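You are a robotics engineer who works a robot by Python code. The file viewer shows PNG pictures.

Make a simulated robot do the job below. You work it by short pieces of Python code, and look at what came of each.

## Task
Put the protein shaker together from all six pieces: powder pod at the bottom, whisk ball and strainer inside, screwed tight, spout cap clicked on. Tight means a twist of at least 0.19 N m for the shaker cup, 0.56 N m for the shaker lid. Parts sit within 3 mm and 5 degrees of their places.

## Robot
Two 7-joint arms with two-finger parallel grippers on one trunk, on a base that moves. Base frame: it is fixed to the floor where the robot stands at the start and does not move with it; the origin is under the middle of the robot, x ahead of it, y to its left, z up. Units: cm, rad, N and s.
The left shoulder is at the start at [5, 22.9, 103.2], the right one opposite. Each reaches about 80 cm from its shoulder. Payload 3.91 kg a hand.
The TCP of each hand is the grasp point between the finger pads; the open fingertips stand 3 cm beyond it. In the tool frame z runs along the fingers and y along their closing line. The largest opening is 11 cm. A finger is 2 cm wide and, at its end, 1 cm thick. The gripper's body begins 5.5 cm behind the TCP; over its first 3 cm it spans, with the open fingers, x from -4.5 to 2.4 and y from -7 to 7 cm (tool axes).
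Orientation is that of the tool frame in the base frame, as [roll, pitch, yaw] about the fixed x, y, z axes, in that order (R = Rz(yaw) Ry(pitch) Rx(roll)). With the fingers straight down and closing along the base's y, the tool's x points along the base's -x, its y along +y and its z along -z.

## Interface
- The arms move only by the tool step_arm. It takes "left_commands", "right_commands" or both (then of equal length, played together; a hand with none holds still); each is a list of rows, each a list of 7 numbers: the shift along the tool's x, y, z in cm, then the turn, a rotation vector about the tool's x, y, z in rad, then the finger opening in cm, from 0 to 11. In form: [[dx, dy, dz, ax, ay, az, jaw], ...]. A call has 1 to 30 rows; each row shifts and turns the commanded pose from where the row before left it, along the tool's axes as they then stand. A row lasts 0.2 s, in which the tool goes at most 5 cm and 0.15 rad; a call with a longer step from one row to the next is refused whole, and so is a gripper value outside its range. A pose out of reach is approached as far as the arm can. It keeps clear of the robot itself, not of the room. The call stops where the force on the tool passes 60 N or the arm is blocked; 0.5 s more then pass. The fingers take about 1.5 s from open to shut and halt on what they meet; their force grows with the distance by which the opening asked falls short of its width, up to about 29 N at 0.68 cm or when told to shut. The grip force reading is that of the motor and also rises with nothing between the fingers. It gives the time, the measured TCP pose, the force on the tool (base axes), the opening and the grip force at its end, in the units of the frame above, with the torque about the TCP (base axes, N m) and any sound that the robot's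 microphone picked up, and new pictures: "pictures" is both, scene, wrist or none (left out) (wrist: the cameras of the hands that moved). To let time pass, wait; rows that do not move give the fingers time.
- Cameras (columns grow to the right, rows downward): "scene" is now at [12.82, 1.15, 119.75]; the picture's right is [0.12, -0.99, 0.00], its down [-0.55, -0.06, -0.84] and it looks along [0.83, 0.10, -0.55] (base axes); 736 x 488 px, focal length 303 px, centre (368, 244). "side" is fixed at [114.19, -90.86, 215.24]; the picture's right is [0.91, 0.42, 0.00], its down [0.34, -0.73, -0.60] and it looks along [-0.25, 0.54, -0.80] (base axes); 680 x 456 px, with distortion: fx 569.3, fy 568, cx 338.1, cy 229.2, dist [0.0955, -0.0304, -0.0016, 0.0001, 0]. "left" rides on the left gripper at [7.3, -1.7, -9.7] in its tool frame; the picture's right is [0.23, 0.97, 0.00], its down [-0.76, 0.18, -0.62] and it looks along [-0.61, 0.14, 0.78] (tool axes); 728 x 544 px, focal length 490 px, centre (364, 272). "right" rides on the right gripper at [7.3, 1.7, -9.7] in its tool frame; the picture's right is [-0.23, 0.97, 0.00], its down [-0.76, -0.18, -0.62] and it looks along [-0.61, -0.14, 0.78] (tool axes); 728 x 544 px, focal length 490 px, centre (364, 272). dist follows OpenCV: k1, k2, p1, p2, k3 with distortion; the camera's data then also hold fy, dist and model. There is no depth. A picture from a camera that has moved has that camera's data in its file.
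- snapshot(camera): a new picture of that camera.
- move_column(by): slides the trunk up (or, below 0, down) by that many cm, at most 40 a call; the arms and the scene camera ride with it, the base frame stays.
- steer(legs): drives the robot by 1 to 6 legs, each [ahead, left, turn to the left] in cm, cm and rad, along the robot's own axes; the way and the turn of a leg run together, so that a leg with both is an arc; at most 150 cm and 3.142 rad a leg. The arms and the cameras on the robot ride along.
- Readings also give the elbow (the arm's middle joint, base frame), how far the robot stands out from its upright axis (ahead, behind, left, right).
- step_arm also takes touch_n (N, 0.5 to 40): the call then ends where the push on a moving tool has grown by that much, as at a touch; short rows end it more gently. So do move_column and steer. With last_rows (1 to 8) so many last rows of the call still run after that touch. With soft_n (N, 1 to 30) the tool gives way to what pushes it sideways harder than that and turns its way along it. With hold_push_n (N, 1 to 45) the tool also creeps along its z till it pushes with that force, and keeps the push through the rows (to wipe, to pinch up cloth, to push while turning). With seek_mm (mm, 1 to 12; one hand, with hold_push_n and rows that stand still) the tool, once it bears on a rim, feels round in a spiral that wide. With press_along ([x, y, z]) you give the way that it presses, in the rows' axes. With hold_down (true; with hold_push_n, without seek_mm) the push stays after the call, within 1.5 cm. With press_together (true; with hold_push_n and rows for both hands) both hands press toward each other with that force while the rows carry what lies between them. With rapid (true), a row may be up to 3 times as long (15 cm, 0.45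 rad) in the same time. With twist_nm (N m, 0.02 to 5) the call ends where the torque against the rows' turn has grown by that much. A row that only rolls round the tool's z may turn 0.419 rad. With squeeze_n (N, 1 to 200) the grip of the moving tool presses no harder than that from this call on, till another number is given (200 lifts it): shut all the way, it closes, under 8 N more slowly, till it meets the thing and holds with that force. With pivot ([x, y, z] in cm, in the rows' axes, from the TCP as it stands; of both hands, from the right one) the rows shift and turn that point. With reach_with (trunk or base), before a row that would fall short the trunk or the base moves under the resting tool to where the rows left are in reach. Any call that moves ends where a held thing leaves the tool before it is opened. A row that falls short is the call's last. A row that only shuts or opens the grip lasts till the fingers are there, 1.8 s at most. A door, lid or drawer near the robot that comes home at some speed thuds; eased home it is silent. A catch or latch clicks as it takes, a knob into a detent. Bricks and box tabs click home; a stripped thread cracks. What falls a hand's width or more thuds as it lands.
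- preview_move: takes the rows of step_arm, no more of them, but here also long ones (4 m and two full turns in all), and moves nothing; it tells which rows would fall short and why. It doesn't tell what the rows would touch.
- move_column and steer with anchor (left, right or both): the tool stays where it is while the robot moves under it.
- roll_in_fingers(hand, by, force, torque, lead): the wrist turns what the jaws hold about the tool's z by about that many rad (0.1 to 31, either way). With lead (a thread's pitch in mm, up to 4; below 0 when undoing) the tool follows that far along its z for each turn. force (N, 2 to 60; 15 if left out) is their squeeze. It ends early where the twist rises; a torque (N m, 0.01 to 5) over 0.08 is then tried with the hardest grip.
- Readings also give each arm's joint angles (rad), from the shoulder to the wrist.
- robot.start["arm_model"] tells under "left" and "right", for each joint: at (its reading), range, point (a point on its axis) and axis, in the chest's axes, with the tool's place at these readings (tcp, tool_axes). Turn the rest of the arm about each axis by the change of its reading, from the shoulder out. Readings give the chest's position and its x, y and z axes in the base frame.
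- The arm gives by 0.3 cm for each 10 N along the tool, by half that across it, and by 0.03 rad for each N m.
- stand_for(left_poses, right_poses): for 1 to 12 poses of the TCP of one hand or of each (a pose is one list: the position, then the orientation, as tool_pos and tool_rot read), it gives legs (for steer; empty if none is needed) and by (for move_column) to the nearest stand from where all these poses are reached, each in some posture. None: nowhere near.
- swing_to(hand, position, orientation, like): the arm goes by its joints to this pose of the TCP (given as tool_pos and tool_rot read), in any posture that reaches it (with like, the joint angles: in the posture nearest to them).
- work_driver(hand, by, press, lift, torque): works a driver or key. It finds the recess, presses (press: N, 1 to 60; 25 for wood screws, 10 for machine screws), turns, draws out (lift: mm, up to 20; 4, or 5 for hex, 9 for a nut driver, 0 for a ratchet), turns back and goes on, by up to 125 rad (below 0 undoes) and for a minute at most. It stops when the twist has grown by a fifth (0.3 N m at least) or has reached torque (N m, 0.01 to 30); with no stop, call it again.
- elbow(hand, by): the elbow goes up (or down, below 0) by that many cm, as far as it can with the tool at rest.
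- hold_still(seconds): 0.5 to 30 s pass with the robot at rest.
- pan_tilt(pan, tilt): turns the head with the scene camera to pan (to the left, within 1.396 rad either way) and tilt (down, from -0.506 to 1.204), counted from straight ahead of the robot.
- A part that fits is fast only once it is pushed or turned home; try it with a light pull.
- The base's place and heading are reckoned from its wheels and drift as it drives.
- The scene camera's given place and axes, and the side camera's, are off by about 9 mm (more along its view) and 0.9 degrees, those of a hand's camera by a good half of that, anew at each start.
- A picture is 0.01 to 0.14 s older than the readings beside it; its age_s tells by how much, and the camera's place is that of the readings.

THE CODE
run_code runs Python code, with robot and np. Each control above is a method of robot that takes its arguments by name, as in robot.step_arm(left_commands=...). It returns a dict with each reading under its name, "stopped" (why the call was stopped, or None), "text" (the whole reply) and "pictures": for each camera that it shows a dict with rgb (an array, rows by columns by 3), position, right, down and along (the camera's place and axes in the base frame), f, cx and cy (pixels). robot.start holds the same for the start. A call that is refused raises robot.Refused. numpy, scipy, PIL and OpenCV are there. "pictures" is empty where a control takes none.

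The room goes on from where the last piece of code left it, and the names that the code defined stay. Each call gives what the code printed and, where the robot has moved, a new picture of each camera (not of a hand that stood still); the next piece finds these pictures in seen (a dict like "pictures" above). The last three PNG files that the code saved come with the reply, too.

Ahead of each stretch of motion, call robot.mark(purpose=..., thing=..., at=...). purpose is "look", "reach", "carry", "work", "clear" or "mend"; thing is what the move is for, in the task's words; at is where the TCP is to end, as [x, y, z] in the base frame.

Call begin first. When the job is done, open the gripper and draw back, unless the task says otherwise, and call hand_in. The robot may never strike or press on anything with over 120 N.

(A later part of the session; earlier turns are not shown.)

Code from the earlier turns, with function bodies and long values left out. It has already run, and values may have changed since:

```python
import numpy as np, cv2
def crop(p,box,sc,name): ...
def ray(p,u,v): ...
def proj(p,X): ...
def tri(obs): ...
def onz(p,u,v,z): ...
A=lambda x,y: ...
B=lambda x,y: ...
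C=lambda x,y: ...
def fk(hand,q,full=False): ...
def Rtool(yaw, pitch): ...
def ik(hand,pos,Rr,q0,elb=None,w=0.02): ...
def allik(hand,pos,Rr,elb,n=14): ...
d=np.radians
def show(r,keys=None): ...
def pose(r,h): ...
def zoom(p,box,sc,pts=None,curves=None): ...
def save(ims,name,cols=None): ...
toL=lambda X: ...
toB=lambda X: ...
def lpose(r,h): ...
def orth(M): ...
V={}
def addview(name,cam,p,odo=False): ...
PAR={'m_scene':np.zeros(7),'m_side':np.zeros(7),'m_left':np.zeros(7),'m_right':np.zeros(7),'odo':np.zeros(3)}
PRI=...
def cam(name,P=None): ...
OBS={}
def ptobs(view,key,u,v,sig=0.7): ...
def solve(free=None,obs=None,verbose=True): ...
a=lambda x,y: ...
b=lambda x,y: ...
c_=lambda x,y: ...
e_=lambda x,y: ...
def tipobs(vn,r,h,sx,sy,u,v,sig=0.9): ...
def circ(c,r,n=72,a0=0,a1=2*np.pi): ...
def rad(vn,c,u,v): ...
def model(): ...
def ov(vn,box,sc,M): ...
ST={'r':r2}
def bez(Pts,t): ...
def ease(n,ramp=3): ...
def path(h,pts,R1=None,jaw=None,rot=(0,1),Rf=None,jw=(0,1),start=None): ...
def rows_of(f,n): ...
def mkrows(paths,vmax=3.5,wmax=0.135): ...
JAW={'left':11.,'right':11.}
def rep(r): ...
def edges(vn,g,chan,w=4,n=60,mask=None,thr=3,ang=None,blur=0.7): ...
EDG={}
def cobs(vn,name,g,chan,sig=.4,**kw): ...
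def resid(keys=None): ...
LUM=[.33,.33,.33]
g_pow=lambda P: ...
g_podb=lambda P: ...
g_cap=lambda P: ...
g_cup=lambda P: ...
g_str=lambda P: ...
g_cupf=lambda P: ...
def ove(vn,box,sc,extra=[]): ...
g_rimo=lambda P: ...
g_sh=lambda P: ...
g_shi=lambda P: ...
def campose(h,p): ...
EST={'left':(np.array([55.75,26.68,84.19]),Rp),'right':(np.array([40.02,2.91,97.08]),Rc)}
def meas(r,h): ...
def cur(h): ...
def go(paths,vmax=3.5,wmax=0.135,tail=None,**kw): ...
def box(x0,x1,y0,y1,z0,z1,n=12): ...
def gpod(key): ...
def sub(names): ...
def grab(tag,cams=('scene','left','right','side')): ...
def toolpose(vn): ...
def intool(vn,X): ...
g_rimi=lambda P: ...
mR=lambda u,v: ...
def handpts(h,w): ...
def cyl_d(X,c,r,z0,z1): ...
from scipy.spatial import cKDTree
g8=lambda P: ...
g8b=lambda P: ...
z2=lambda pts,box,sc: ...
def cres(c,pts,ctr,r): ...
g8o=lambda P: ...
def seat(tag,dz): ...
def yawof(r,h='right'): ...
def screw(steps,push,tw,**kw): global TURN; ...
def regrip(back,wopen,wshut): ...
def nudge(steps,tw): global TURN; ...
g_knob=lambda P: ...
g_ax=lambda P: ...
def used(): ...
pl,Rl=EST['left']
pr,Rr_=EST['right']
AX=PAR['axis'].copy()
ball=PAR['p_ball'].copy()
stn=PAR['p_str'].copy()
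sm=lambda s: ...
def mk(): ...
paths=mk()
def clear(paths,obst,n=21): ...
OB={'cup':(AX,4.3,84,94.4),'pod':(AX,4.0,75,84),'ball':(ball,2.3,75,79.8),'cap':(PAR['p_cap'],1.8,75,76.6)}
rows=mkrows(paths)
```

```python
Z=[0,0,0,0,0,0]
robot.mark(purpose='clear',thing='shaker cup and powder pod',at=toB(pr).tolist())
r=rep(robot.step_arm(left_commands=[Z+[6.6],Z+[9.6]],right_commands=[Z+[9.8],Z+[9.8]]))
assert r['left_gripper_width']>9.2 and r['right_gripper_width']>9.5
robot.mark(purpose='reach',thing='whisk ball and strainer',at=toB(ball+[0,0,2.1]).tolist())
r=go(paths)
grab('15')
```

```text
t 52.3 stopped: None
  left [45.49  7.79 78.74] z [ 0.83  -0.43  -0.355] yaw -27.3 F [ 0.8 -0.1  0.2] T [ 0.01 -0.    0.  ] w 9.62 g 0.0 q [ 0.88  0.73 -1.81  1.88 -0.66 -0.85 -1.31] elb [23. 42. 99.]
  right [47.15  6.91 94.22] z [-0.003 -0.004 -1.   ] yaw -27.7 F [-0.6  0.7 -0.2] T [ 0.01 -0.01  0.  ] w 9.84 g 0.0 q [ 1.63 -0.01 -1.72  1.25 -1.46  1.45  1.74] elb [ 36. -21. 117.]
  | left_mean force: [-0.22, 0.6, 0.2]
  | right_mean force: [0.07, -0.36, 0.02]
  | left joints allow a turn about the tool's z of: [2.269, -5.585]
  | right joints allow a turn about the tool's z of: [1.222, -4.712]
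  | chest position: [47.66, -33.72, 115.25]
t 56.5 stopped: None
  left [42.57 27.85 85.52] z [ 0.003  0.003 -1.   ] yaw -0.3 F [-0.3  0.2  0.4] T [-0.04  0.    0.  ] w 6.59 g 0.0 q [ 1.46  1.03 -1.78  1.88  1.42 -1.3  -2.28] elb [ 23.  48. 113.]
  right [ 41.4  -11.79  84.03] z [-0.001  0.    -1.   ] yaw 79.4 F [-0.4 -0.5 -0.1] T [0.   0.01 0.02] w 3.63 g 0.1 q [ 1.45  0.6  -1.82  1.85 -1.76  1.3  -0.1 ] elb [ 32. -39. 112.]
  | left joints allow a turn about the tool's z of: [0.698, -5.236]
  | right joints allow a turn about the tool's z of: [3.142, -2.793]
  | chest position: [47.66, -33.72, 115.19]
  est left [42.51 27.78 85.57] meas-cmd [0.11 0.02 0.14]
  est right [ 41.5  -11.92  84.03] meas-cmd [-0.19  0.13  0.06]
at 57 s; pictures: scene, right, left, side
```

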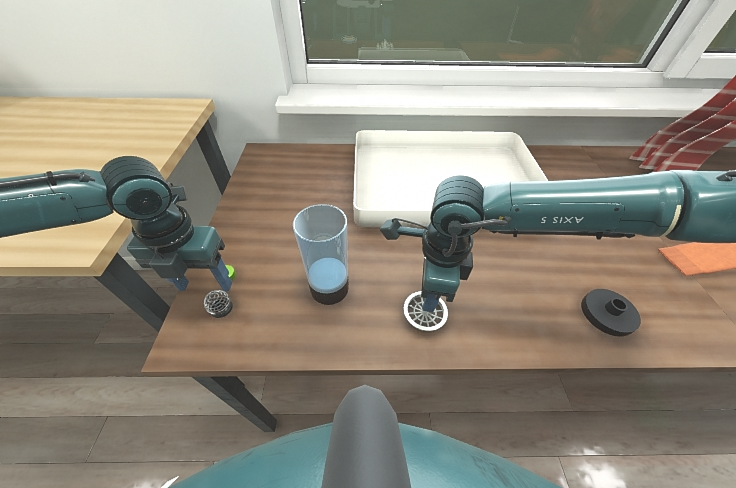

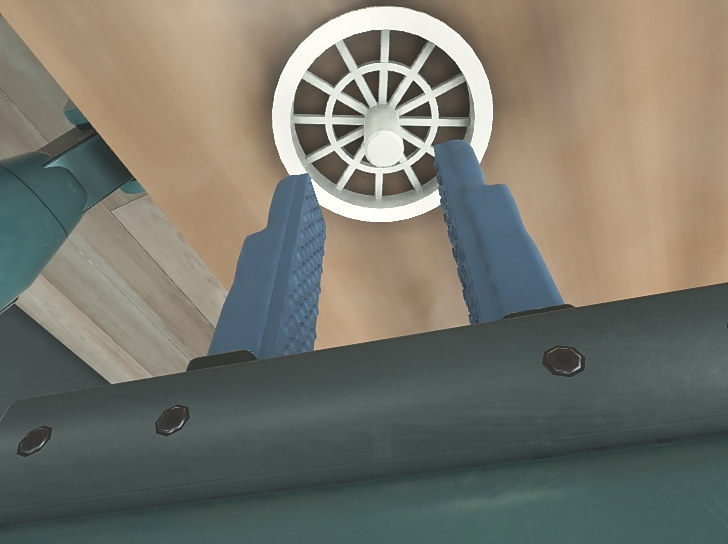

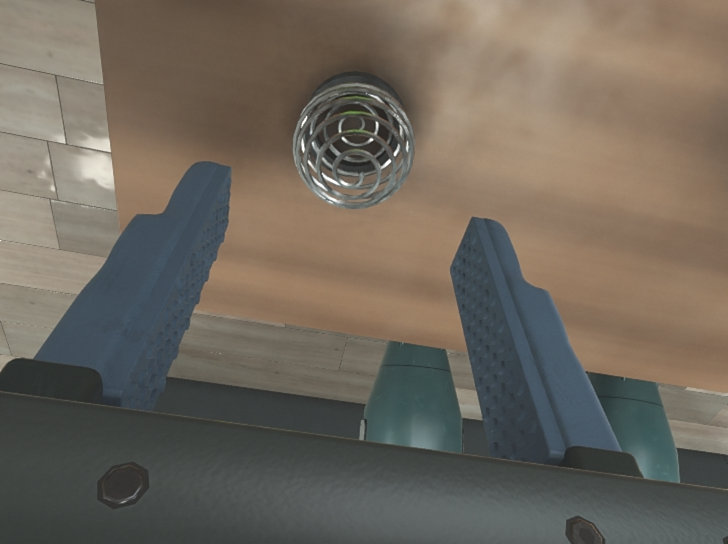

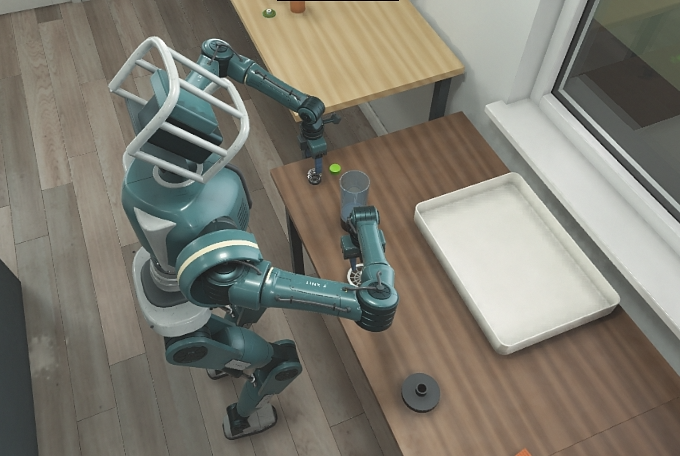

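```python
PAR['ballr']=np.array([2.3])
def sphobs(vn,key,pts,sig=.04):
    def fn(P,c):
        return np.array([np.linalg.norm(np.cross(P[key]-ray(c,u,v)[0],ray(c,u,v)[1]))-P['ballr'][0] for u,v in pts])/sig
    OBS[vn,'sph']=(vn,fn)
sphobs('left15','p_ball',[(292.5,146),(414.5,143),(353,209),(354,81.5)])
PAR['ax2']=PAR['axis'].copy();g_ax2=lambda P:(P['ax2'],P['cupr'][0]);OBS['ax2z']=(None,lambda P,c:np.array([(P['ax2'][2]-P['axis'][2])/.02]))
g_ax2b=lambda P:(np.r_[P['ax2'][:2],P['zt']],P['podr'][1])
for it,w in enumerate((7,3)):
    cobs('right15','str',g_str,[0,0,1],w=w,thr=8,mask=lambda u,v:v<150 or(330<u<435))
    cobs('right15','knob',g_knob,LUM,w=3,thr=5,n=24) if it else None
    for vn in('scene15','side15'): cobs(vn,'ax2',g_ax2,[0,0,1],w=1.5,thr=6,sig=.5)
    cobs('scene15','ax2b',g_ax2b,[-1,0,0],w=2,ang=(-60,60),n=30,thr=2)
    solve(used(),verbose=it==1)
resid([k for k in EDG if k[0][-2:]=='15'])
print({k:v.round(3).tolist() for k,v in PAR.items() if k[:2]=='e_' and k[-2:]=='15'})
print('ball',intool('left15',PAR['p_ball']),'knob',intool('right15',g_knob(PAR)[0]))
save([ove('right15',(260,0,510,235),3),zoom(V['left15'],(270,55,440,225),4,pts=[(292.5,146),(414.5,143),(353,209),(354,81.5),proj(cam('left15'),PAR['p_ball'])[0]])],'a.png')
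```

```text
rms 0.44
m_scene [0.046, -0.78, 1.309, 0.002, 0.011, -0.009, 0.003] +- [0.068, 0.073, 0.099, 0.001, 0.001, 0.001, 0.002]
m_side [0.646, -0.016, 1.339, -0.008, -0.005, -0.01, 0.001] +- [0.598, 0.58, 0.786, 0.004, 0.004, 0.003, 0.004]
m_left [0.475, -0.45, 0.53, 0.009, -0.004, 0.0, 0.003] +- [0.019, 0.04, 0.07, 0.001, 0.001, 0.001, 0.002]
m_right [-0.445, 0.598, -0.37, 0.003, 0.003, 0.002, 0.001] +- [0.02, 0.037, 0.071, 0.001, 0.001, 0.001, 0.002]
odo [0.094, -0.526, 0.005] +- [0.056, 0.103, 0.002]
tip [0.969, 5.592, 2.983] +- [0.008, 0.017, 0.049]
p_pod [65.591, 29.295, 80.051] +- [0.051, 0.032, 0.075]
p_cap [50.008, 28.932, 76.566] +- [0.036, 0.034, 0.073]
p_ball [42.476, 27.735, 77.372] +- [0.04, 0.044, 0.085]
p_cup [40.115, 2.891, 89.877] +- [0.035, 0.027, 0.068]
p_cupf [40.132, 2.901, 75.922] +- [0.038, 0.03, 0.122]
p_str [41.633, -12.037, 76.269] +- [0.038, 0.036, 0.102]
p_spout [41.594, -47.913, 78.862] +- [0.161, 0.201, 0.227]
p_c1 [30.264, 37.279, 75.218] +- [0.113, 0.131, 0.148]
p_c2 [101.705, 38.167, 75.206] +- [0.275, 0.138, 0.162]
p_c3 [42.939, 44.722, 87.532] +- [0.073, 0.074, 0.142]
zt [75.266] +- [0.086]
podr [3.299, 3.879] +- [0.016, 0.022]
capr [1.788] +- [0.006]
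cupr [4.286, 3.684] +- [0.013, 0.026]
strr [4.202] +- [0.019]
pods [0.285, 3.388, 0.782, 3.885] +- [0.036, 0.041, 0.033, 0.012]
pod2 [60.883, 27.881, 80.025] +- [0.081, 0.064, 0.079]
rimi [3.282] +- [0.026]
knob [1.792, 0.701] +- [0.027, 0.007]
axis [47.049, 6.974, 94.423] +- [0.04, 0.042, 0.069]
ballr [2.271] +- [0.023]
ax2 [47.026, 6.9, 94.428] +- [0.081, 0.076, 0.07]
('right15', 'str') 45 mean 0.06 rms 0.21
('scene15', 'ax2') 60 mean 0.05 rms 0.22
('side15', 'ax2') 55 mean -0.26 rms 0.28
('scene15', 'ax2b') 30 mean -0.05 rms 0.18
('right15', 'knob') 22 mean -0.22 rms 1.25
{'e_scene15': [-0.003, -0.004, -0.019, -0.0, -0.0, -0.0], 'e_left15': [-0.033, 0.021, 0.013, 0.0, 0.0, -0.0], 'e_right15': [-0.024, 0.101, 0.038, 0.0, 0.0, -0.0]}
ball [-0.07036448  0.06449644  8.26386176] knob [-0.14661468  0.29777118  5.98234046]
at 57 s; pictures: a.png
```

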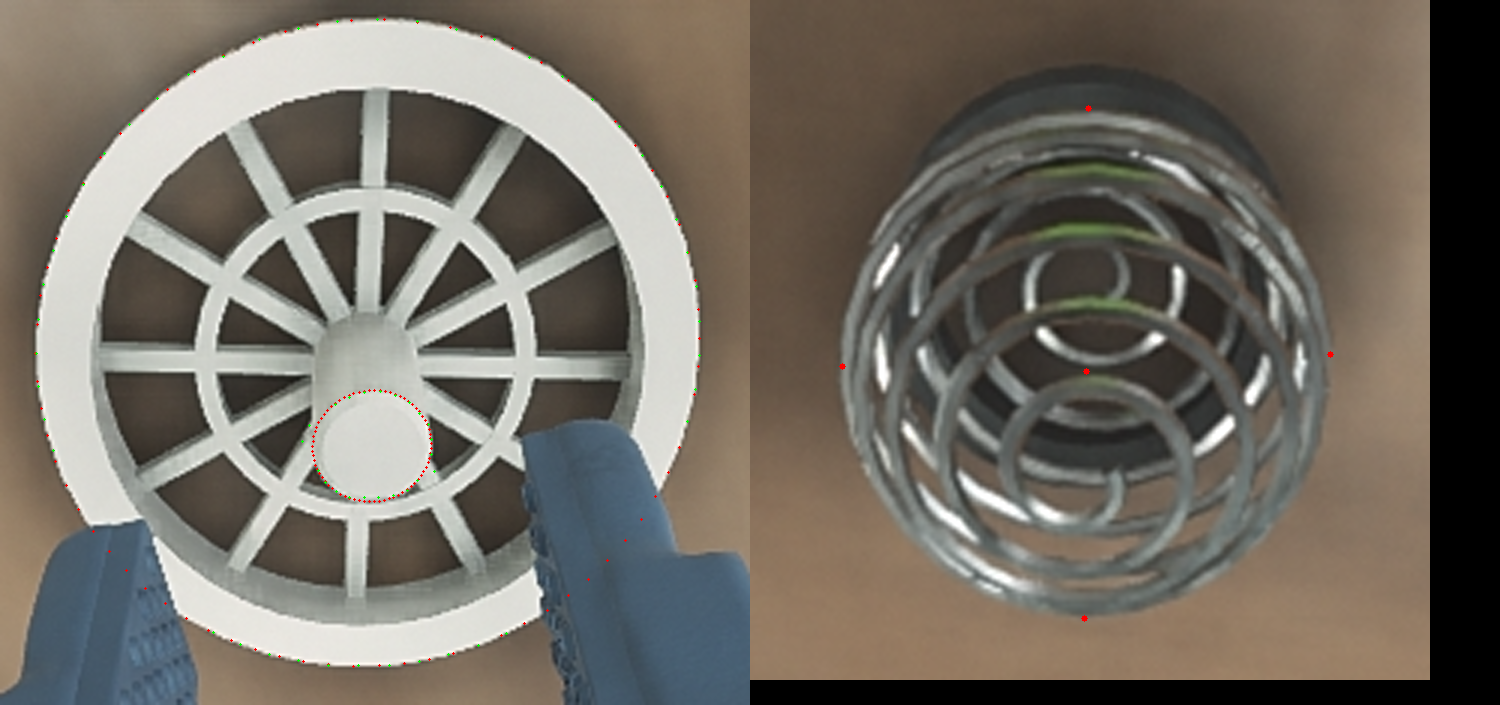

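```python
def rel(h,dt):
    p,Rr=EST[h];return p+Rr@np.array(dt)
dl=intool('left15',PAR['p_ball'])-[0,0,2.15];dr=intool('right15',g_knob(PAR)[0])-[0,0,1.15]
r=go({'left':path('left',[rel('left',dl*[1,1,.5]),rel('left',dl)],jaw=5.8),'right':path('right',[rel('right',dr*[1,1,.5]),rel('right',dr)],jaw=2.6)},vmax=1.2,touch_n=6)
grab('16')
```

```text
t 59.6 stopped: None
  left [42.65 27.75 79.57] z [ 0.001  0.003 -1.   ] yaw -0.3 F [ 0.2 -0.7  0. ] T [0. 0. 0.] w 5.98 g 0.2 q [ 1.34  0.98 -1.81  1.79  1.33 -1.18 -2.27] elb [ 23.  47. 110.]
  right [ 41.65 -11.99  79.29] z [-0.003  0.    -1.   ] yaw 79.4 F [ 0.6  0.  -1. ] T [-0.03  0.05  0.  ] w 2.67 g 0.1 q [ 1.36  0.57 -1.86  1.76 -1.83  1.22 -0.12] elb [ 32. -38. 109.]
  | left joints allow a turn about the tool's z of: [0.698, -5.236]
  | right joints allow a turn about the tool's z of: [3.84, -2.793]
  | chest position: [47.66, -33.72, 115.19]
  est left [42.45 27.75 79.51] meas-cmd [0.   0.06 0.1 ]
  est right [ 41.71 -12.1   79.23] meas-cmd [-0.12  0.04  0.06]
at 60 s; pictures: scene, right, left, side
```

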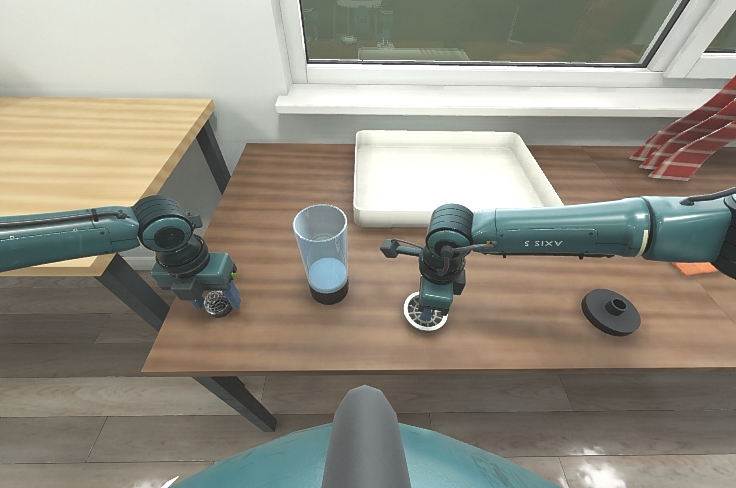

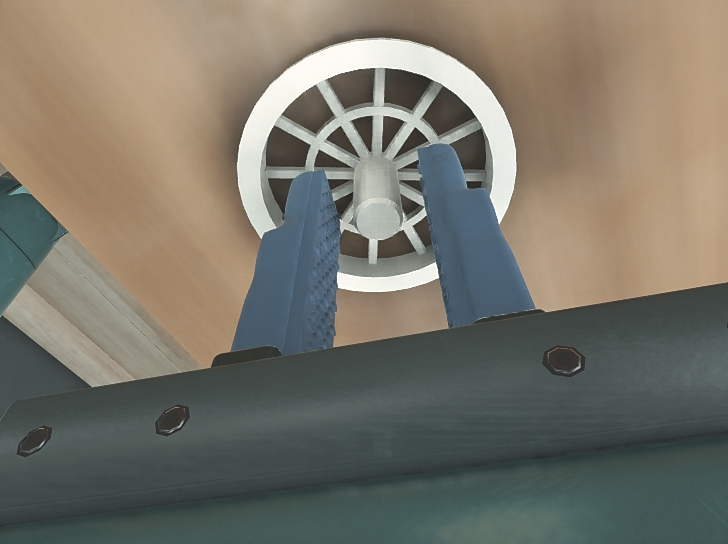

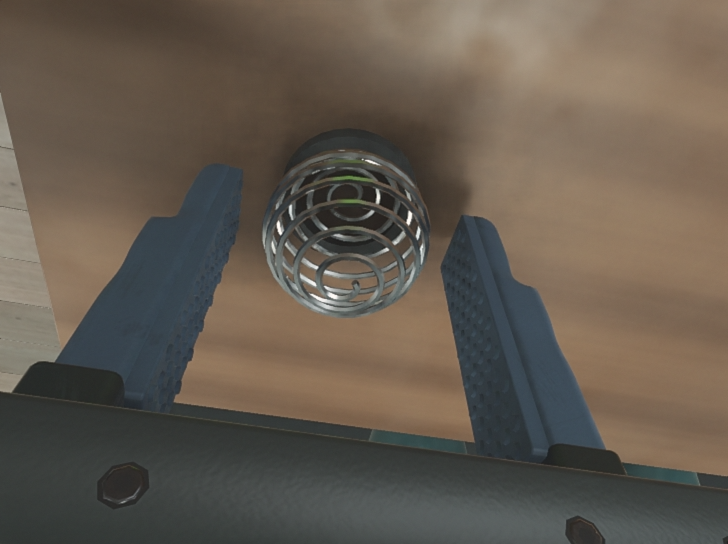

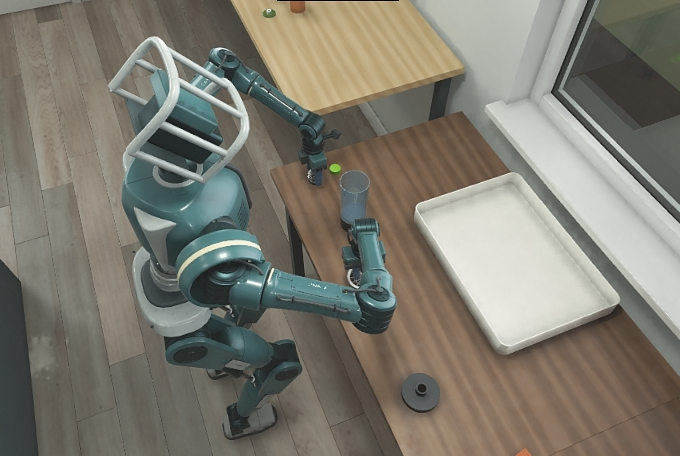

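```python
r=rep(robot.step_arm(left_commands=[Z+[0]],right_commands=[Z+[0]],squeeze_n=12,pictures='wrist'))
JAW.update(left=0,right=0)
grab('17',('left','right'))
AX=np.array([47.04,6.95,94.42])
pl,Rl=EST['left']
paths={'left':path('left',[pl+[0,0,13],[43,26,105],[*AX[:2]+[0,3],105.5],[*AX[:2],103],[*AX[:2],100.2]],Rtool(d(-18),d(90)),rot=(.15,.9))}
OB['cup']=(AX,4.3,84,94.4);OB['pod']=(AX,4.0,75,84);OB.pop('ball')
clear(paths,OB)
print([round(cyl_d((paths['left'](t)[0]-[0,0,2.15])[None],AX,4.3,75,94.4)-2.3,1) for t in np.linspace(0,1,21)])
rows=mkrows(paths);print(len(rows['left_commands']),robot.preview_move(**rows)['text'])
```

```text
t 61.4 stopped: None
  left [42.65 27.75 79.56] z [ 0.001  0.003 -1.   ] yaw -0.3 F [-0.4 -0.3  0. ] T [ 0.01 -0.06  0.02] w 4.47 g 9.4 q [ 1.34  0.98 -1.81  1.79  1.33 -1.18 -2.27] elb [ 23.  47. 110.]
  right [ 41.65 -11.99  79.29] z [-0.003  0.    -1.   ] yaw 79.4 F [-0.2 -0.1 -0.4] T [ 0.01 -0.03  0.  ] w 1.3 g 8.8 q [ 1.36  0.57 -1.86  1.76 -1.83  1.22 -0.12] elb [ 32. -38. 109.]
  | left_mean force: [-0.03, 0.07, 0.04]
  | right_mean force: [0.12, -0.03, 0.02]
  | left joints allow a turn about the tool's z of: [0.698, -5.236]
  | right joints allow a turn about the tool's z of: [3.84, -2.793]
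  | chest position: [47.66, -33.72, 115.19]
left-cup [9.7, 9.6, 9.4, 8.9, 8.6, 8.8, 9.4, 10.2, 9.3, 8.1, 7.1, 6.3, 5.9, 5.8, 5.8, 5.6, 5.2, 4.7, 4.1, 3.5, 2.8]
left-cap [4.8, 5.7, 7.8, 10.3, 12.8, 15.1, 17.3, 19.3, 21.1, 22.7, 24.2, 25.5, 26.6, 27.5, 28.2, 28.7, 29.0, 29.1, 28.9, 28.6, 28.2]
left-table [1.3, 4.5, 7.6, 10.6, 13.3, 15.8, 18.0, 19.9, 21.5, 22.8, 23.7, 24.4, 24.9, 25.0, 25.0, 24.8, 24.4, 23.9, 23.3, 22.7, 22.0]
[np.float64(14.7), np.float64(14.6), np.float64(14.4), np.float64(14.0), np.float64(13.2), np.float64(12.3), np.float64(11.1), np.float64(9.7), np.float64(8.5), np.float64(7.3), np.float64(6.3), np.float64(5.5), np.float64(4.9), np.float64(4.5), np.float64(4.4), np.float64(4.1), np.float64(3.8), np.float64(3.3), np.float64(2.7), np.float64(2.0), np.float64(1.3)]
20 every row is in reach
at 61 s; pictures: scene, right, left, side
```

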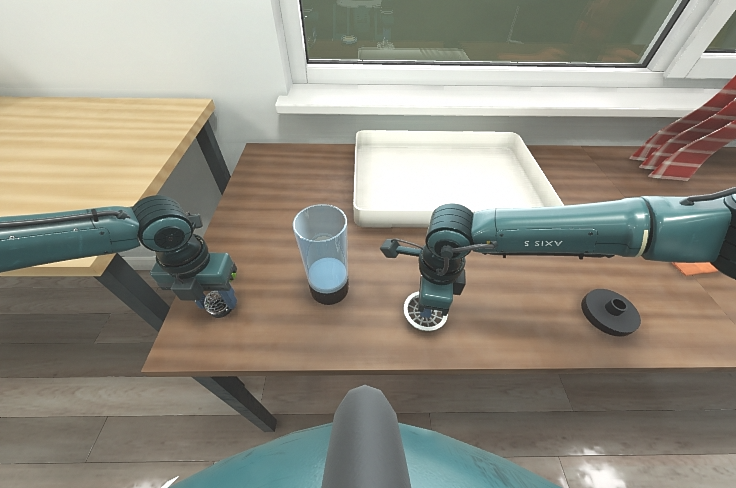

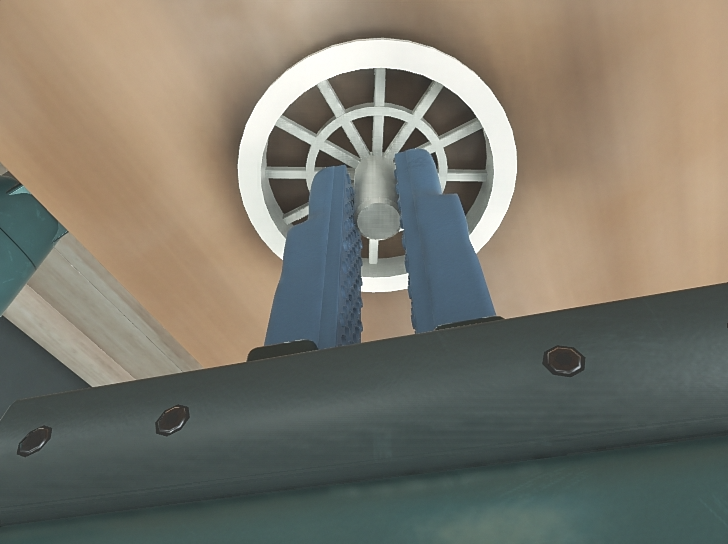

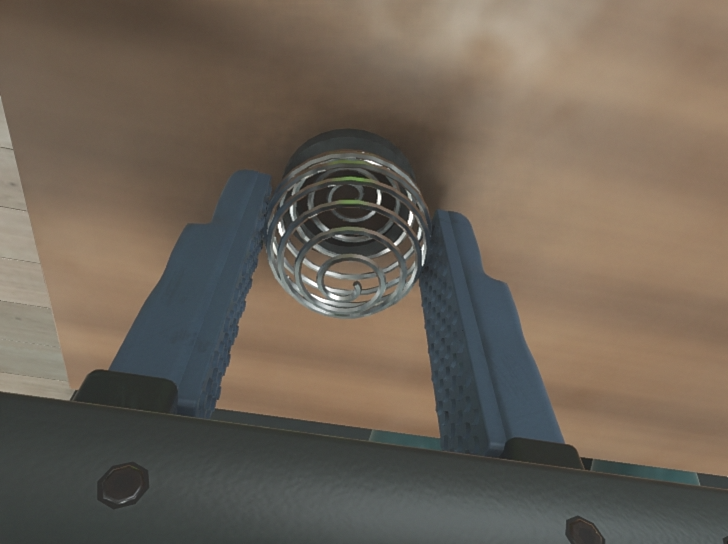

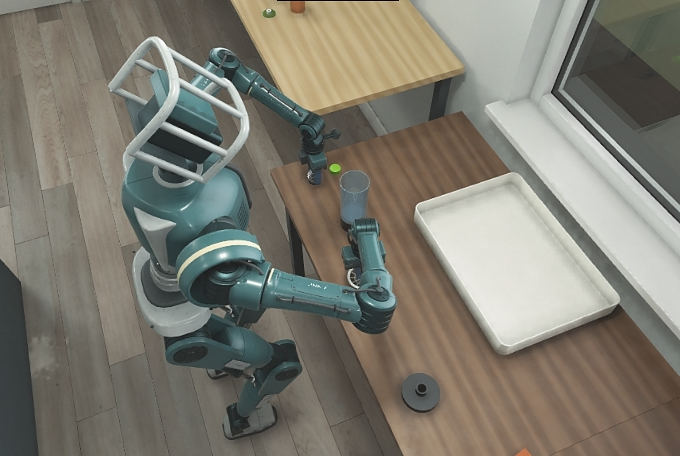

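```python
robot.mark(purpose='carry',thing='whisk ball into the shaker cup',at=toB(AX).tolist())
r=go(paths,vmax=3.8)
grab('18')
```

```text
t 65.5 stopped: None
  left [ 47.14   6.84 100.2 ] z [-0.    -0.002 -1.   ] yaw -18.0 F [-0.4 -0.2  0.3] T [ 0.02 -0.01  0.01] w 4.47 g 10.0 q [ 1.68  0.43 -1.6   1.61  1.68 -1.59 -2.27] elb [ 34.  34. 118.]
  right [ 41.66 -11.97  79.29] z [-0.001  0.001 -1.   ] yaw 79.3 F [ 0.1 -0.   0.4] T [-0.03  0.02  0.01] w 1.29 g 11.4 q [ 1.36  0.57 -1.86  1.76 -1.83  1.22 -0.12] elb [ 31. -38. 109.]
  | left joints allow a turn about the tool's z of: [0.698, -5.585]
  | chest position: [47.66, -33.71, 115.24]
  est left [ 47.04   6.93 100.2 ] meas-cmd [-0.01 -0.04  0.  ]
at 66 s; pictures: scene, left, side
```

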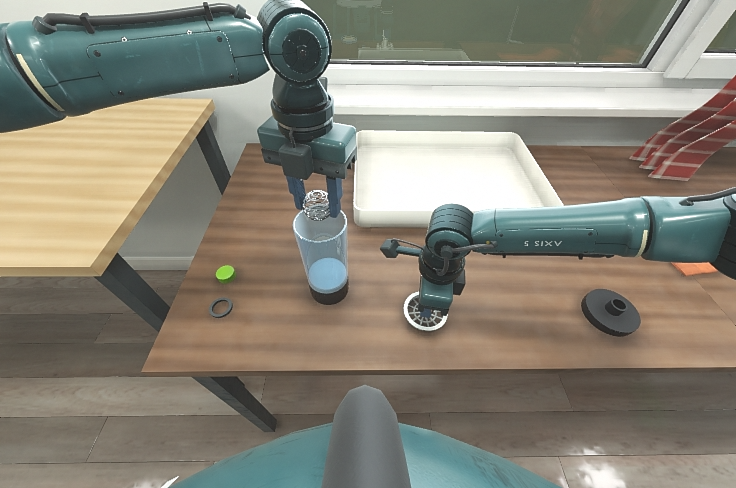

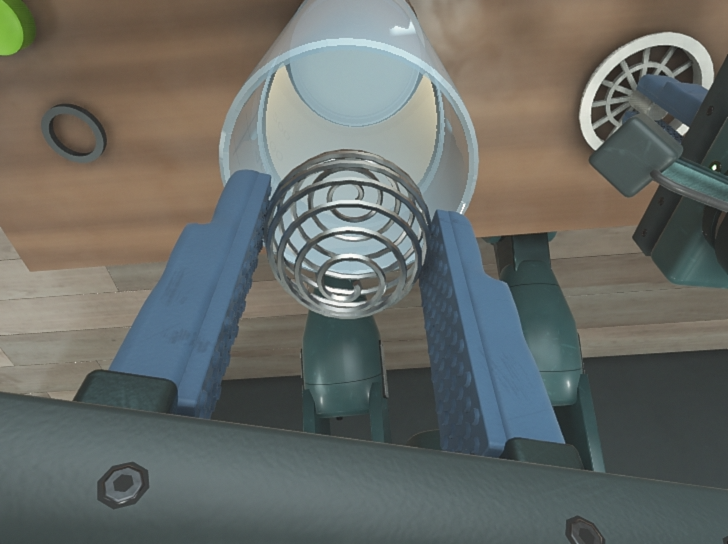

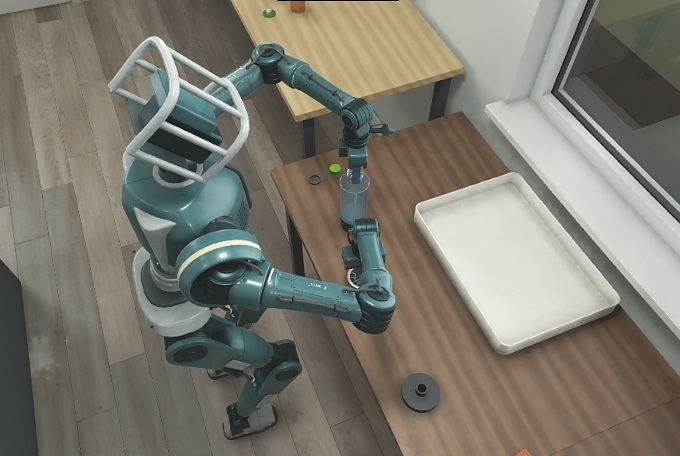

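```python
for w in(6,3):
    cobs('left18','ax2',g_ax2,[0,0,1],w=w,thr=6,mask=lambda u,v:v<175 or(u>440 and v<205))
    solve(used(),verbose=False)
resid([('left18','ax2')]);print(PAR['ax2'],intool('left18',PAR['ax2']),PAR['e_left18'])
PAR['rin']=np.array([4.08]);cobs('left18','in',lambda P:(P['ax2'],P['rin'][0]),[0,0,-1],w=4,thr=4,mask=lambda u,v:v<175)
solve(['rin'],{1:OBS['left18','in']});del OBS['left18','in'];rin=PAR.pop('rin');EDG.pop(('left18','in'))
cT=cam('leftT')
def onx(c,u,v,x):
    o,dd=ray(c,u,v);return (o+dd*(x-o[0])/dd[0]).round(2)
pp=[(438,211),(478,256),(485,277),(507,285),(533,360),(559,440),(487,455),(213,222),(185,226),(110,368),(270,176),(197,415)]
for q in pp: print(q,onx(cT,*q,.97))
save([zoom(V['left18'],(90,150,580,470),3,pts=pp)],'a.png')
```

```text
('left18', 'ax2') 33 mean 0.06 rms 0.19
[46.95239284  6.972836   94.42253778] [-0.0437423  -0.05870447  5.83464839] [ 4.78558940e-02 -5.24400791e-02  7.35213524e-02 -2.06640601e-04
 -5.62173484e-05  9.60423088e-05]
rms 2.22
rin [4.09] +- [0.004]
(438, 211) [0.97 2.37 2.87]
(478, 256) [0.97 3.2  0.99]
(485, 277) [0.97 3.21 0.15]
(507, 285) [ 0.97  3.74 -0.01]
(533, 360) [ 0.97  3.72 -2.37]
(559, 440) [ 0.97  3.67 -4.18]
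(487, 455) [ 0.97  2.26 -4.66]
(213, 222) [ 0.97 -3.22  0.29]
(185, 226) [ 0.97 -3.73 -0.06]
(110, 368) [ 0.97 -3.72 -4.05]
(270, 176) [ 0.97 -2.34  2.9 ]
(197, 415) [ 0.97 -2.26 -4.65]
at 66 s; pictures: a.png
```

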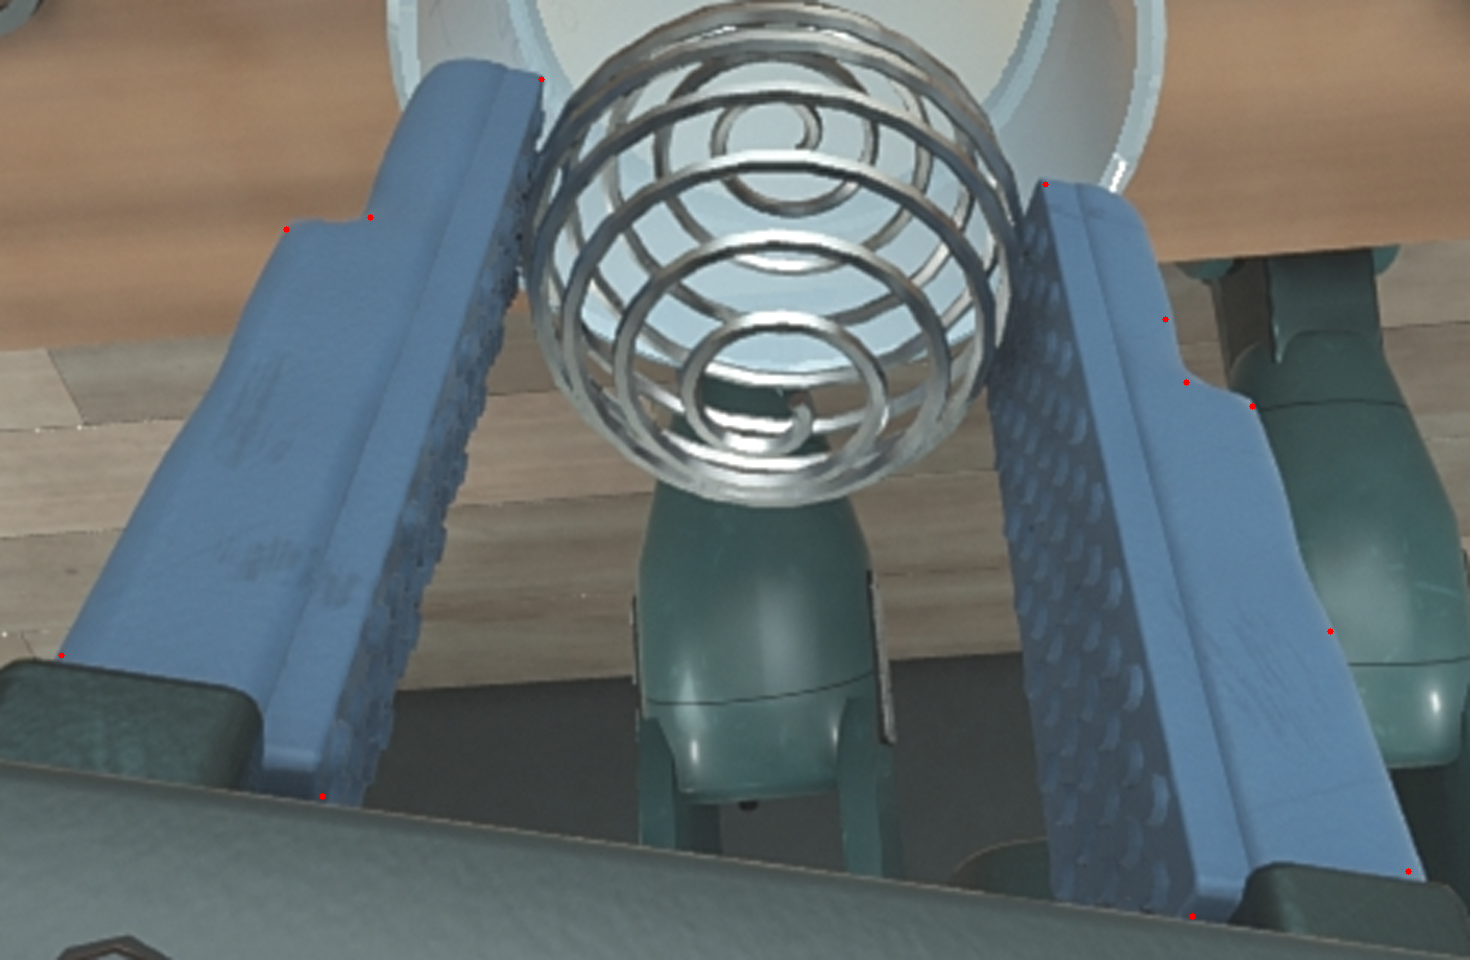

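```python
dl=intool('left18',PAR['ax2'])-[0,0,.2]
r=go({'left':path('left',[rel('left',dl)])},vmax=1.3,touch_n=4,pictures='none')
assert not r['stopped']
robot.mark(purpose='clear',thing='whisk ball',at=toB(AX+[0,0,6]).tolist())
r=rep(robot.step_arm(left_commands=[Z+[5.15],Z+[5.15]],pictures='wrist'));JAW['left']=5.15
```

```text
t 68.5 stopped: None
  left [47.    6.96 94.44] z [-0.    -0.002 -1.   ] yaw -18.0 F [ 1.4 -0.8  0.3] T [-0.01  0.04 -0.01] w 4.47 g 9.5 q [ 1.6   0.43 -1.66  1.62  1.59 -1.49 -2.26] elb [ 34.  34. 116.]
  right [ 41.65 -11.98  79.29] z [-0.001  0.001 -1.   ] yaw 79.3 F [0.1 0.5 0.2] T [ 0.01 -0.04 -0.01] w 1.29 g 11.2 q [ 1.36  0.57 -1.86  1.76 -1.83  1.22 -0.12] elb [ 31. -38. 109.]
  | left joints allow a turn about the tool's z of: [0.698, -5.236]
  | chest position: [47.61, -33.75, 115.31]
  est left [47.    7.01 94.52] meas-cmd [-0.02  0.02 -0.09]
t 69.2 stopped: None
  left [47.01  6.97 94.46] z [-0.001 -0.003 -1.   ] yaw -18.0 F [-0.2 -0.2  0.8] T [-0.02  0.01  0.03] w 5.18 g 0.0 q [ 1.6   0.44 -1.66  1.62  1.59 -1.49 -2.27] elb [ 34.  34. 116.]
  right [ 41.66 -11.99  79.29] z [-0.001  0.001 -1.   ] yaw 79.3 F [ 0.5 -0.7  0. ] T [-0.01 -0.03  0.  ] w 1.29 g 10.9 q [ 1.36  0.57 -1.86  1.76 -1.83  1.22 -0.12] elb [ 31. -38. 109.]
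  | left_mean force: [0.12, -0.18, -0.11]
  | right_mean force: [0.01, 0.13, 0.18]
  | left joints allow a turn about the tool's z of: [0.698, -5.236]
  | chest position: [47.61, -33.75, 115.31]
  | heard: thud
at 69 s; pictures: scene, left, side
```

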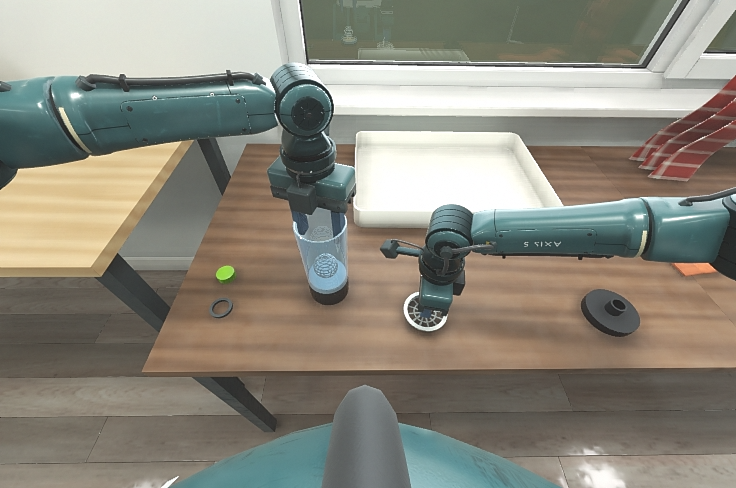

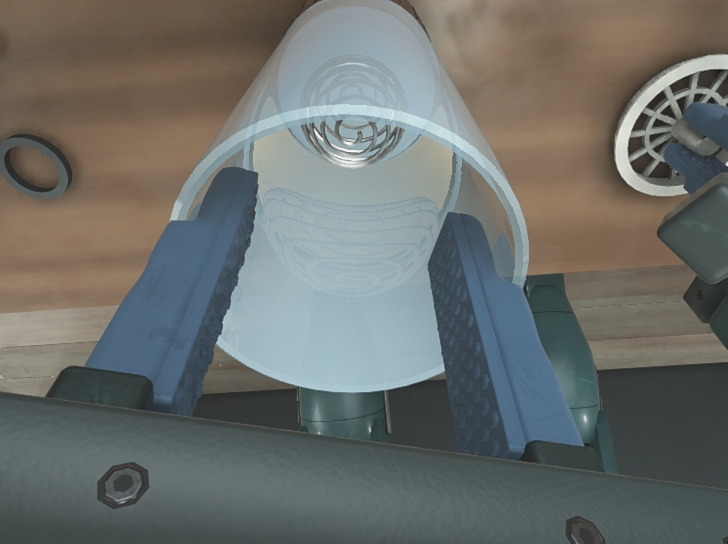

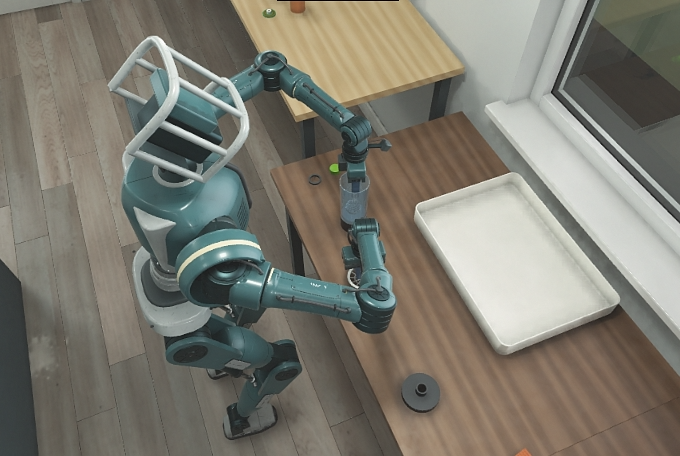

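```python
grab('19')
for w in(7,3):
    cobs('left19','ax2',g_ax2,[0,0,1],w=w,thr=6,mask=lambda u,v:v<205 or(u>500 and v<270) or(v>355 and 235<u<430))
    for vn in('right16',): cobs(vn,'str',g_str,[0,0,1],w=w,thr=8,mask=lambda u,v:v<210 or(345<u<430))
    solve(used(),verbose=False)
resid([('left19','ax2'),('right16','str')]);print(PAR['ax2'],PAR['axis'],PAR['p_str'],PAR['strr'],intool('right16',PAR['p_str']))
AX=PAR['ax2'].copy();OB['cup']=(AX,4.3,84,94.4);OB['pod']=(AX,4.0,75,84)
EST['left']=meas(ST['r'],'left');EST['right']=(np.array([41.66,-12.03,79.27]),EST['right'][1])
pl,Rl=EST['left'];pr,Rr_=EST['right']
Rs=Rtool(d(-27),d(8));dr_=np.array([np.cos(d(-27)),np.sin(d(-27)),0]);A0=AX*[1,1,0]
holdc=A0+[0,0,83]-1.5*Rs[:,2]
def delay(f,a,b=1): return lambda t:f(sm(float(np.clip((t-a)/(b-a),0,1))))
paths={'left':path('left',[pl+[0,0,10],A0-9*dr_+[0,0,105],A0-14*dr_+[0,0,92],A0-9*dr_+[0,0,84],holdc],Rf=lambda s:Rtool(d(-18-9*min(1,s*1.5)),d(90-82*sm(s))),rot=(.08,.8),jaw=10.2,jw=(.2,.55)),
       'right':delay(path('right',[pr+[0,0,12],[42,-12,104],[*AX[:2]+[0,-5],104],[*AX[:2],102.5],[*AX[:2],99.7]],Rtool(d(150),d(90)),rot=(.15,.95)),.08)}
clear(paths,OB)
print([float(round(cyl_d(circ(paths['right'](t)[0]-[0,0,4.15],4.2),AX,4.3,75,94.4),1)) for t in np.linspace(0,1,21)])
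rows=mkrows(paths,3.8);print(len(rows['left_commands']),robot.preview_move(**rows)['text'])
```

```text
('left19', 'ax2') 38 mean -0.01 rms 0.44
('right16', 'str') 40 mean 0.00 rms 0.40
[46.92566396  6.98949803 94.4254252 ] [47.06362171  6.9676094  94.42908589] [ 41.64196796 -12.05386805  76.27821118] [4.19677449] [ 0.05678278 -0.00533502  2.95191934]
left-cup [-1.8, -0.6, 1.1, 2.3, 3.1, 3.3, 3.4, 3.3, 3.2, 3.1, 3.2, 3.6, 3.8, 3.7, 3.5, 3.0, 2.4, 1.7, 1.1, 0.8, 0.8]
left-pod [7.5, 9.8, 11.5, 12.7, 13.5, 13.7, 13.6, 13.3, 12.6, 11.8, 10.8, 9.7, 8.4, 7.1, 5.7, 4.4, 3.1, 2.2, 1.5, 1.1, 1.1]
left-table [16.3, 18.6, 20.3, 21.5, 22.2, 22.5, 22.3, 21.8, 21.0, 19.9, 18.7, 17.3, 15.8, 14.0, 11.7, 9.6, 7.7, 6.4, 5.4, 4.7, 4.3]
right-cup [4.7, 4.7, 4.7, 4.7, 5.1, 6.4, 8.0, 9.6, 11.2, 9.6, 7.9, 6.4, 5.3, 4.9, 4.9, 4.7, 4.2, 3.7, 3.2, 2.7, 2.3]
right-table [1.1, 1.1, 1.8, 3.8, 6.4, 9.1, 12.0, 14.9, 17.5, 19.8, 21.6, 22.9, 23.7, 24.1, 24.1, 23.9, 23.4, 22.9, 22.4, 21.9, 21.5]
hands [5.5, 6.2, 6.8, 6.5, 6.0, 5.8, 5.6, 5.8, 6.8, 7.2, 7.3, 8.2, 9.7, 10.3, 11.1, 11.8, 12.4, 12.6, 11.2, 9.7, 8.0]
[11.2, 11.2, 11.2, 11.2, 11.1, 10.9, 10.4, 9.6, 8.3, 6.7, 4.8, 3.5, 3.4, 3.7, 3.7, 3.5, 3.1, 2.6, 2.1, 1.6, 1.1]
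22 left hand would fall short: row 12 (row 12: joint 4 at its end (1 is at the shoulder); short by 0.9 cm and 0.07 rad; another posture of the arm reaches the last pose; with reach_with the robot looks for a place from which the rows are in reach)
at 69 s; pictures: scene, side
```

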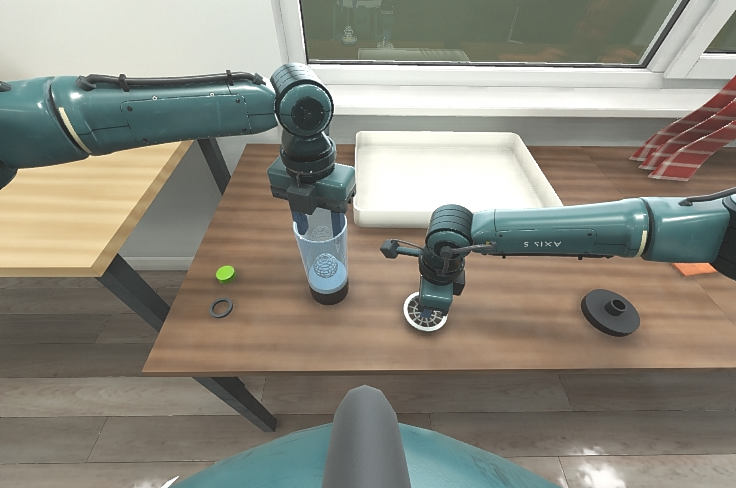

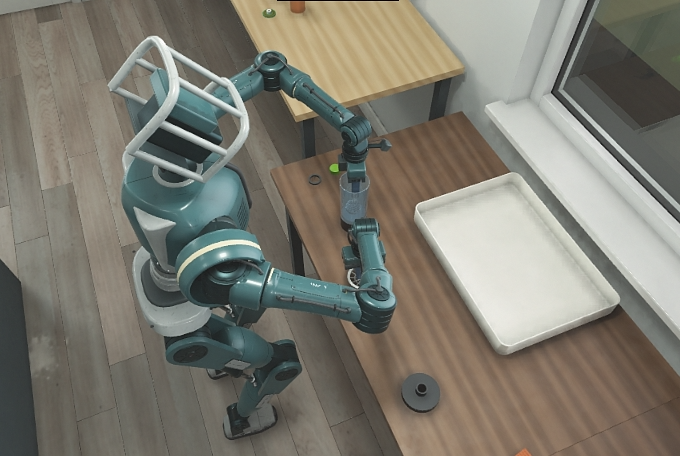

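```python
Rs=Rtool(d(-33),d(10));dr_=np.array([np.cos(d(-33)),np.sin(d(-33)),0]);holdc=A0+[0,0,82.8]-1.6*Rs[:,2]
paths={'left':path('left',[pl+[0,0,6],pl+[0,0,10],A0-11*dr_+[0,0,102],A0-11*dr_+[0,0,90],A0-7*dr_+[0,0,84],holdc],Rf=lambda s:Rtool(d(-18-15*min(1,s*1.7)),d(90-80*sm(s))),rot=(.12,.92),jaw=10.3,jw=(.2,.55)),
       'right':delay(path('right',[pr+[0,0,12],[42,-12,104],[*AX[:2]+[0,-5],104],[*AX[:2],102.5],[*AX[:2],99.7]],Rtool(d(150),d(90)),rot=(.15,.95)),.12)}
clear(paths,OB)
rows=mkrows(paths,3.8);pv=robot.preview_move(**rows)['text'];print(len(rows['left_commands']),pv)
```

```text
left-cup [-1.8, -1.1, 0.4, 1.5, 2.4, 2.9, 3.1, 2.9, 2.6, 2.4, 2.2, 2.5, 2.8, 2.9, 2.7, 2.4, 2.0, 1.5, 1.0, 0.9, 0.9]
left-pod [7.5, 9.3, 10.8, 11.9, 12.8, 13.3, 13.5, 13.3, 12.8, 12.0, 11.0, 9.9, 8.6, 7.1, 5.7, 4.2, 2.9, 2.0, 1.4, 1.2, 1.2]
left-table [16.3, 18.1, 19.6, 20.7, 21.6, 22.1, 22.2, 22.0, 21.4, 20.5, 19.3, 18.0, 16.4, 14.7, 13.1, 11.4, 9.3, 7.4, 5.8, 4.9, 4.4]
right-cup [4.7, 4.7, 4.7, 4.7, 4.7, 5.4, 7.0, 8.6, 10.4, 10.5, 8.6, 6.9, 5.6, 5.0, 4.9, 4.7, 4.3, 3.8, 3.3, 2.7, 2.3]
right-table [1.1, 1.1, 1.1, 2.2, 4.5, 7.2, 10.2, 13.2, 16.1, 18.7, 20.8, 22.4, 23.5, 24.0, 24.1, 23.9, 23.5, 23.0, 22.5, 21.9, 21.5]
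hands [5.5, 5.9, 6.6, 6.8, 6.2, 5.4, 4.9, 4.8, 4.2, 5.9, 5.8, 5.4, 6.1, 7.4, 8.8, 10.3, 11.4, 10.9, 10.3, 9.1, 7.7]
20 every row is in reach
at 69 s; pictures: scene, side
```

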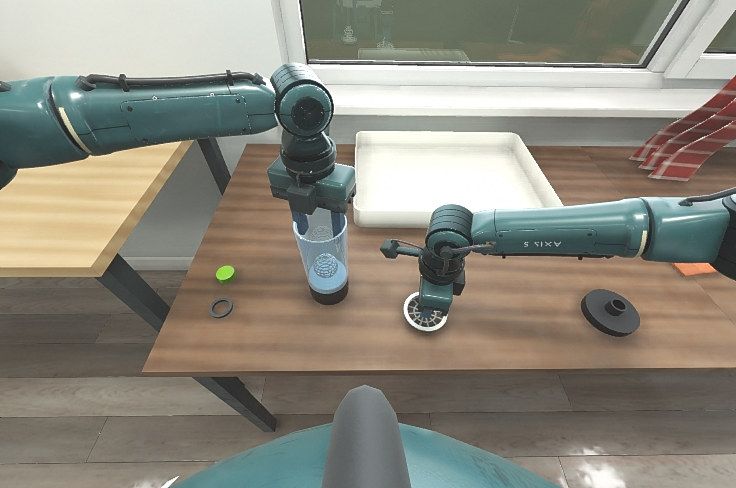

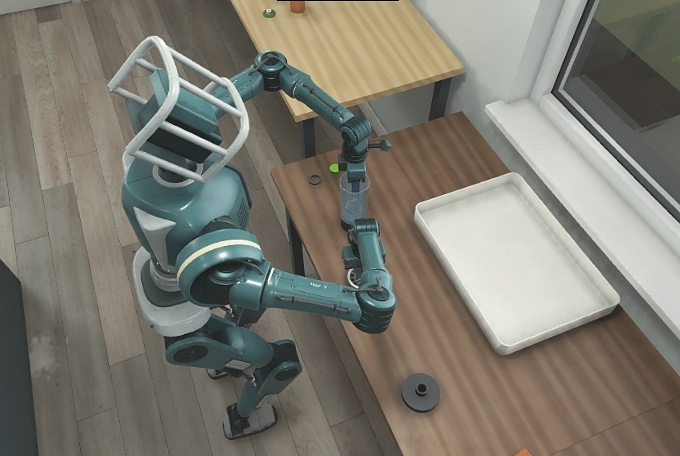

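```python
robot.mark(purpose='carry',thing='strainer into the shaker cup',at=toB(AX+[0,0,3.15]).tolist())
r=go(paths,vmax=3.3,wmax=.12)
grab('20')
```

```text
t 74.0 stopped: None
  left [45.71  7.73 83.1 ] z [ 0.826 -0.536 -0.177] yaw -33.0 F [0.3 0.3 0.4] T [0.02 0.03 0.01] w 10.31 g 0.2 q [ 0.74  0.81 -1.6   1.91 -0.95 -0.68 -1.23] elb [21. 44. 98.]
  right [47.06  6.91 99.64] z [ 0.005  0.003 -1.   ] yaw 149.9 F [ 0.5  1.  -0.5] T [-0.02 -0.03 -0.02] w 1.3 g 12.1 q [ 1.66  0.01 -1.59  1.27 -1.48  1.58 -1.35] elb [ 36. -21. 118.]
  | left joints allow a turn about the tool's z of: [2.269, -6.283]
  | right joints allow a turn about the tool's z of: [4.363, -1.571]
  | chest position: [47.62, -33.75, 115.28]
  est left [45.64  7.82 83.09] meas-cmd [ 0.08 -0.06  0.02]
  est right [46.96  6.94 99.69] meas-cmd [ 0.08 -0.11 -0.02]
at 74 s; pictures: scene, right, left, side
```

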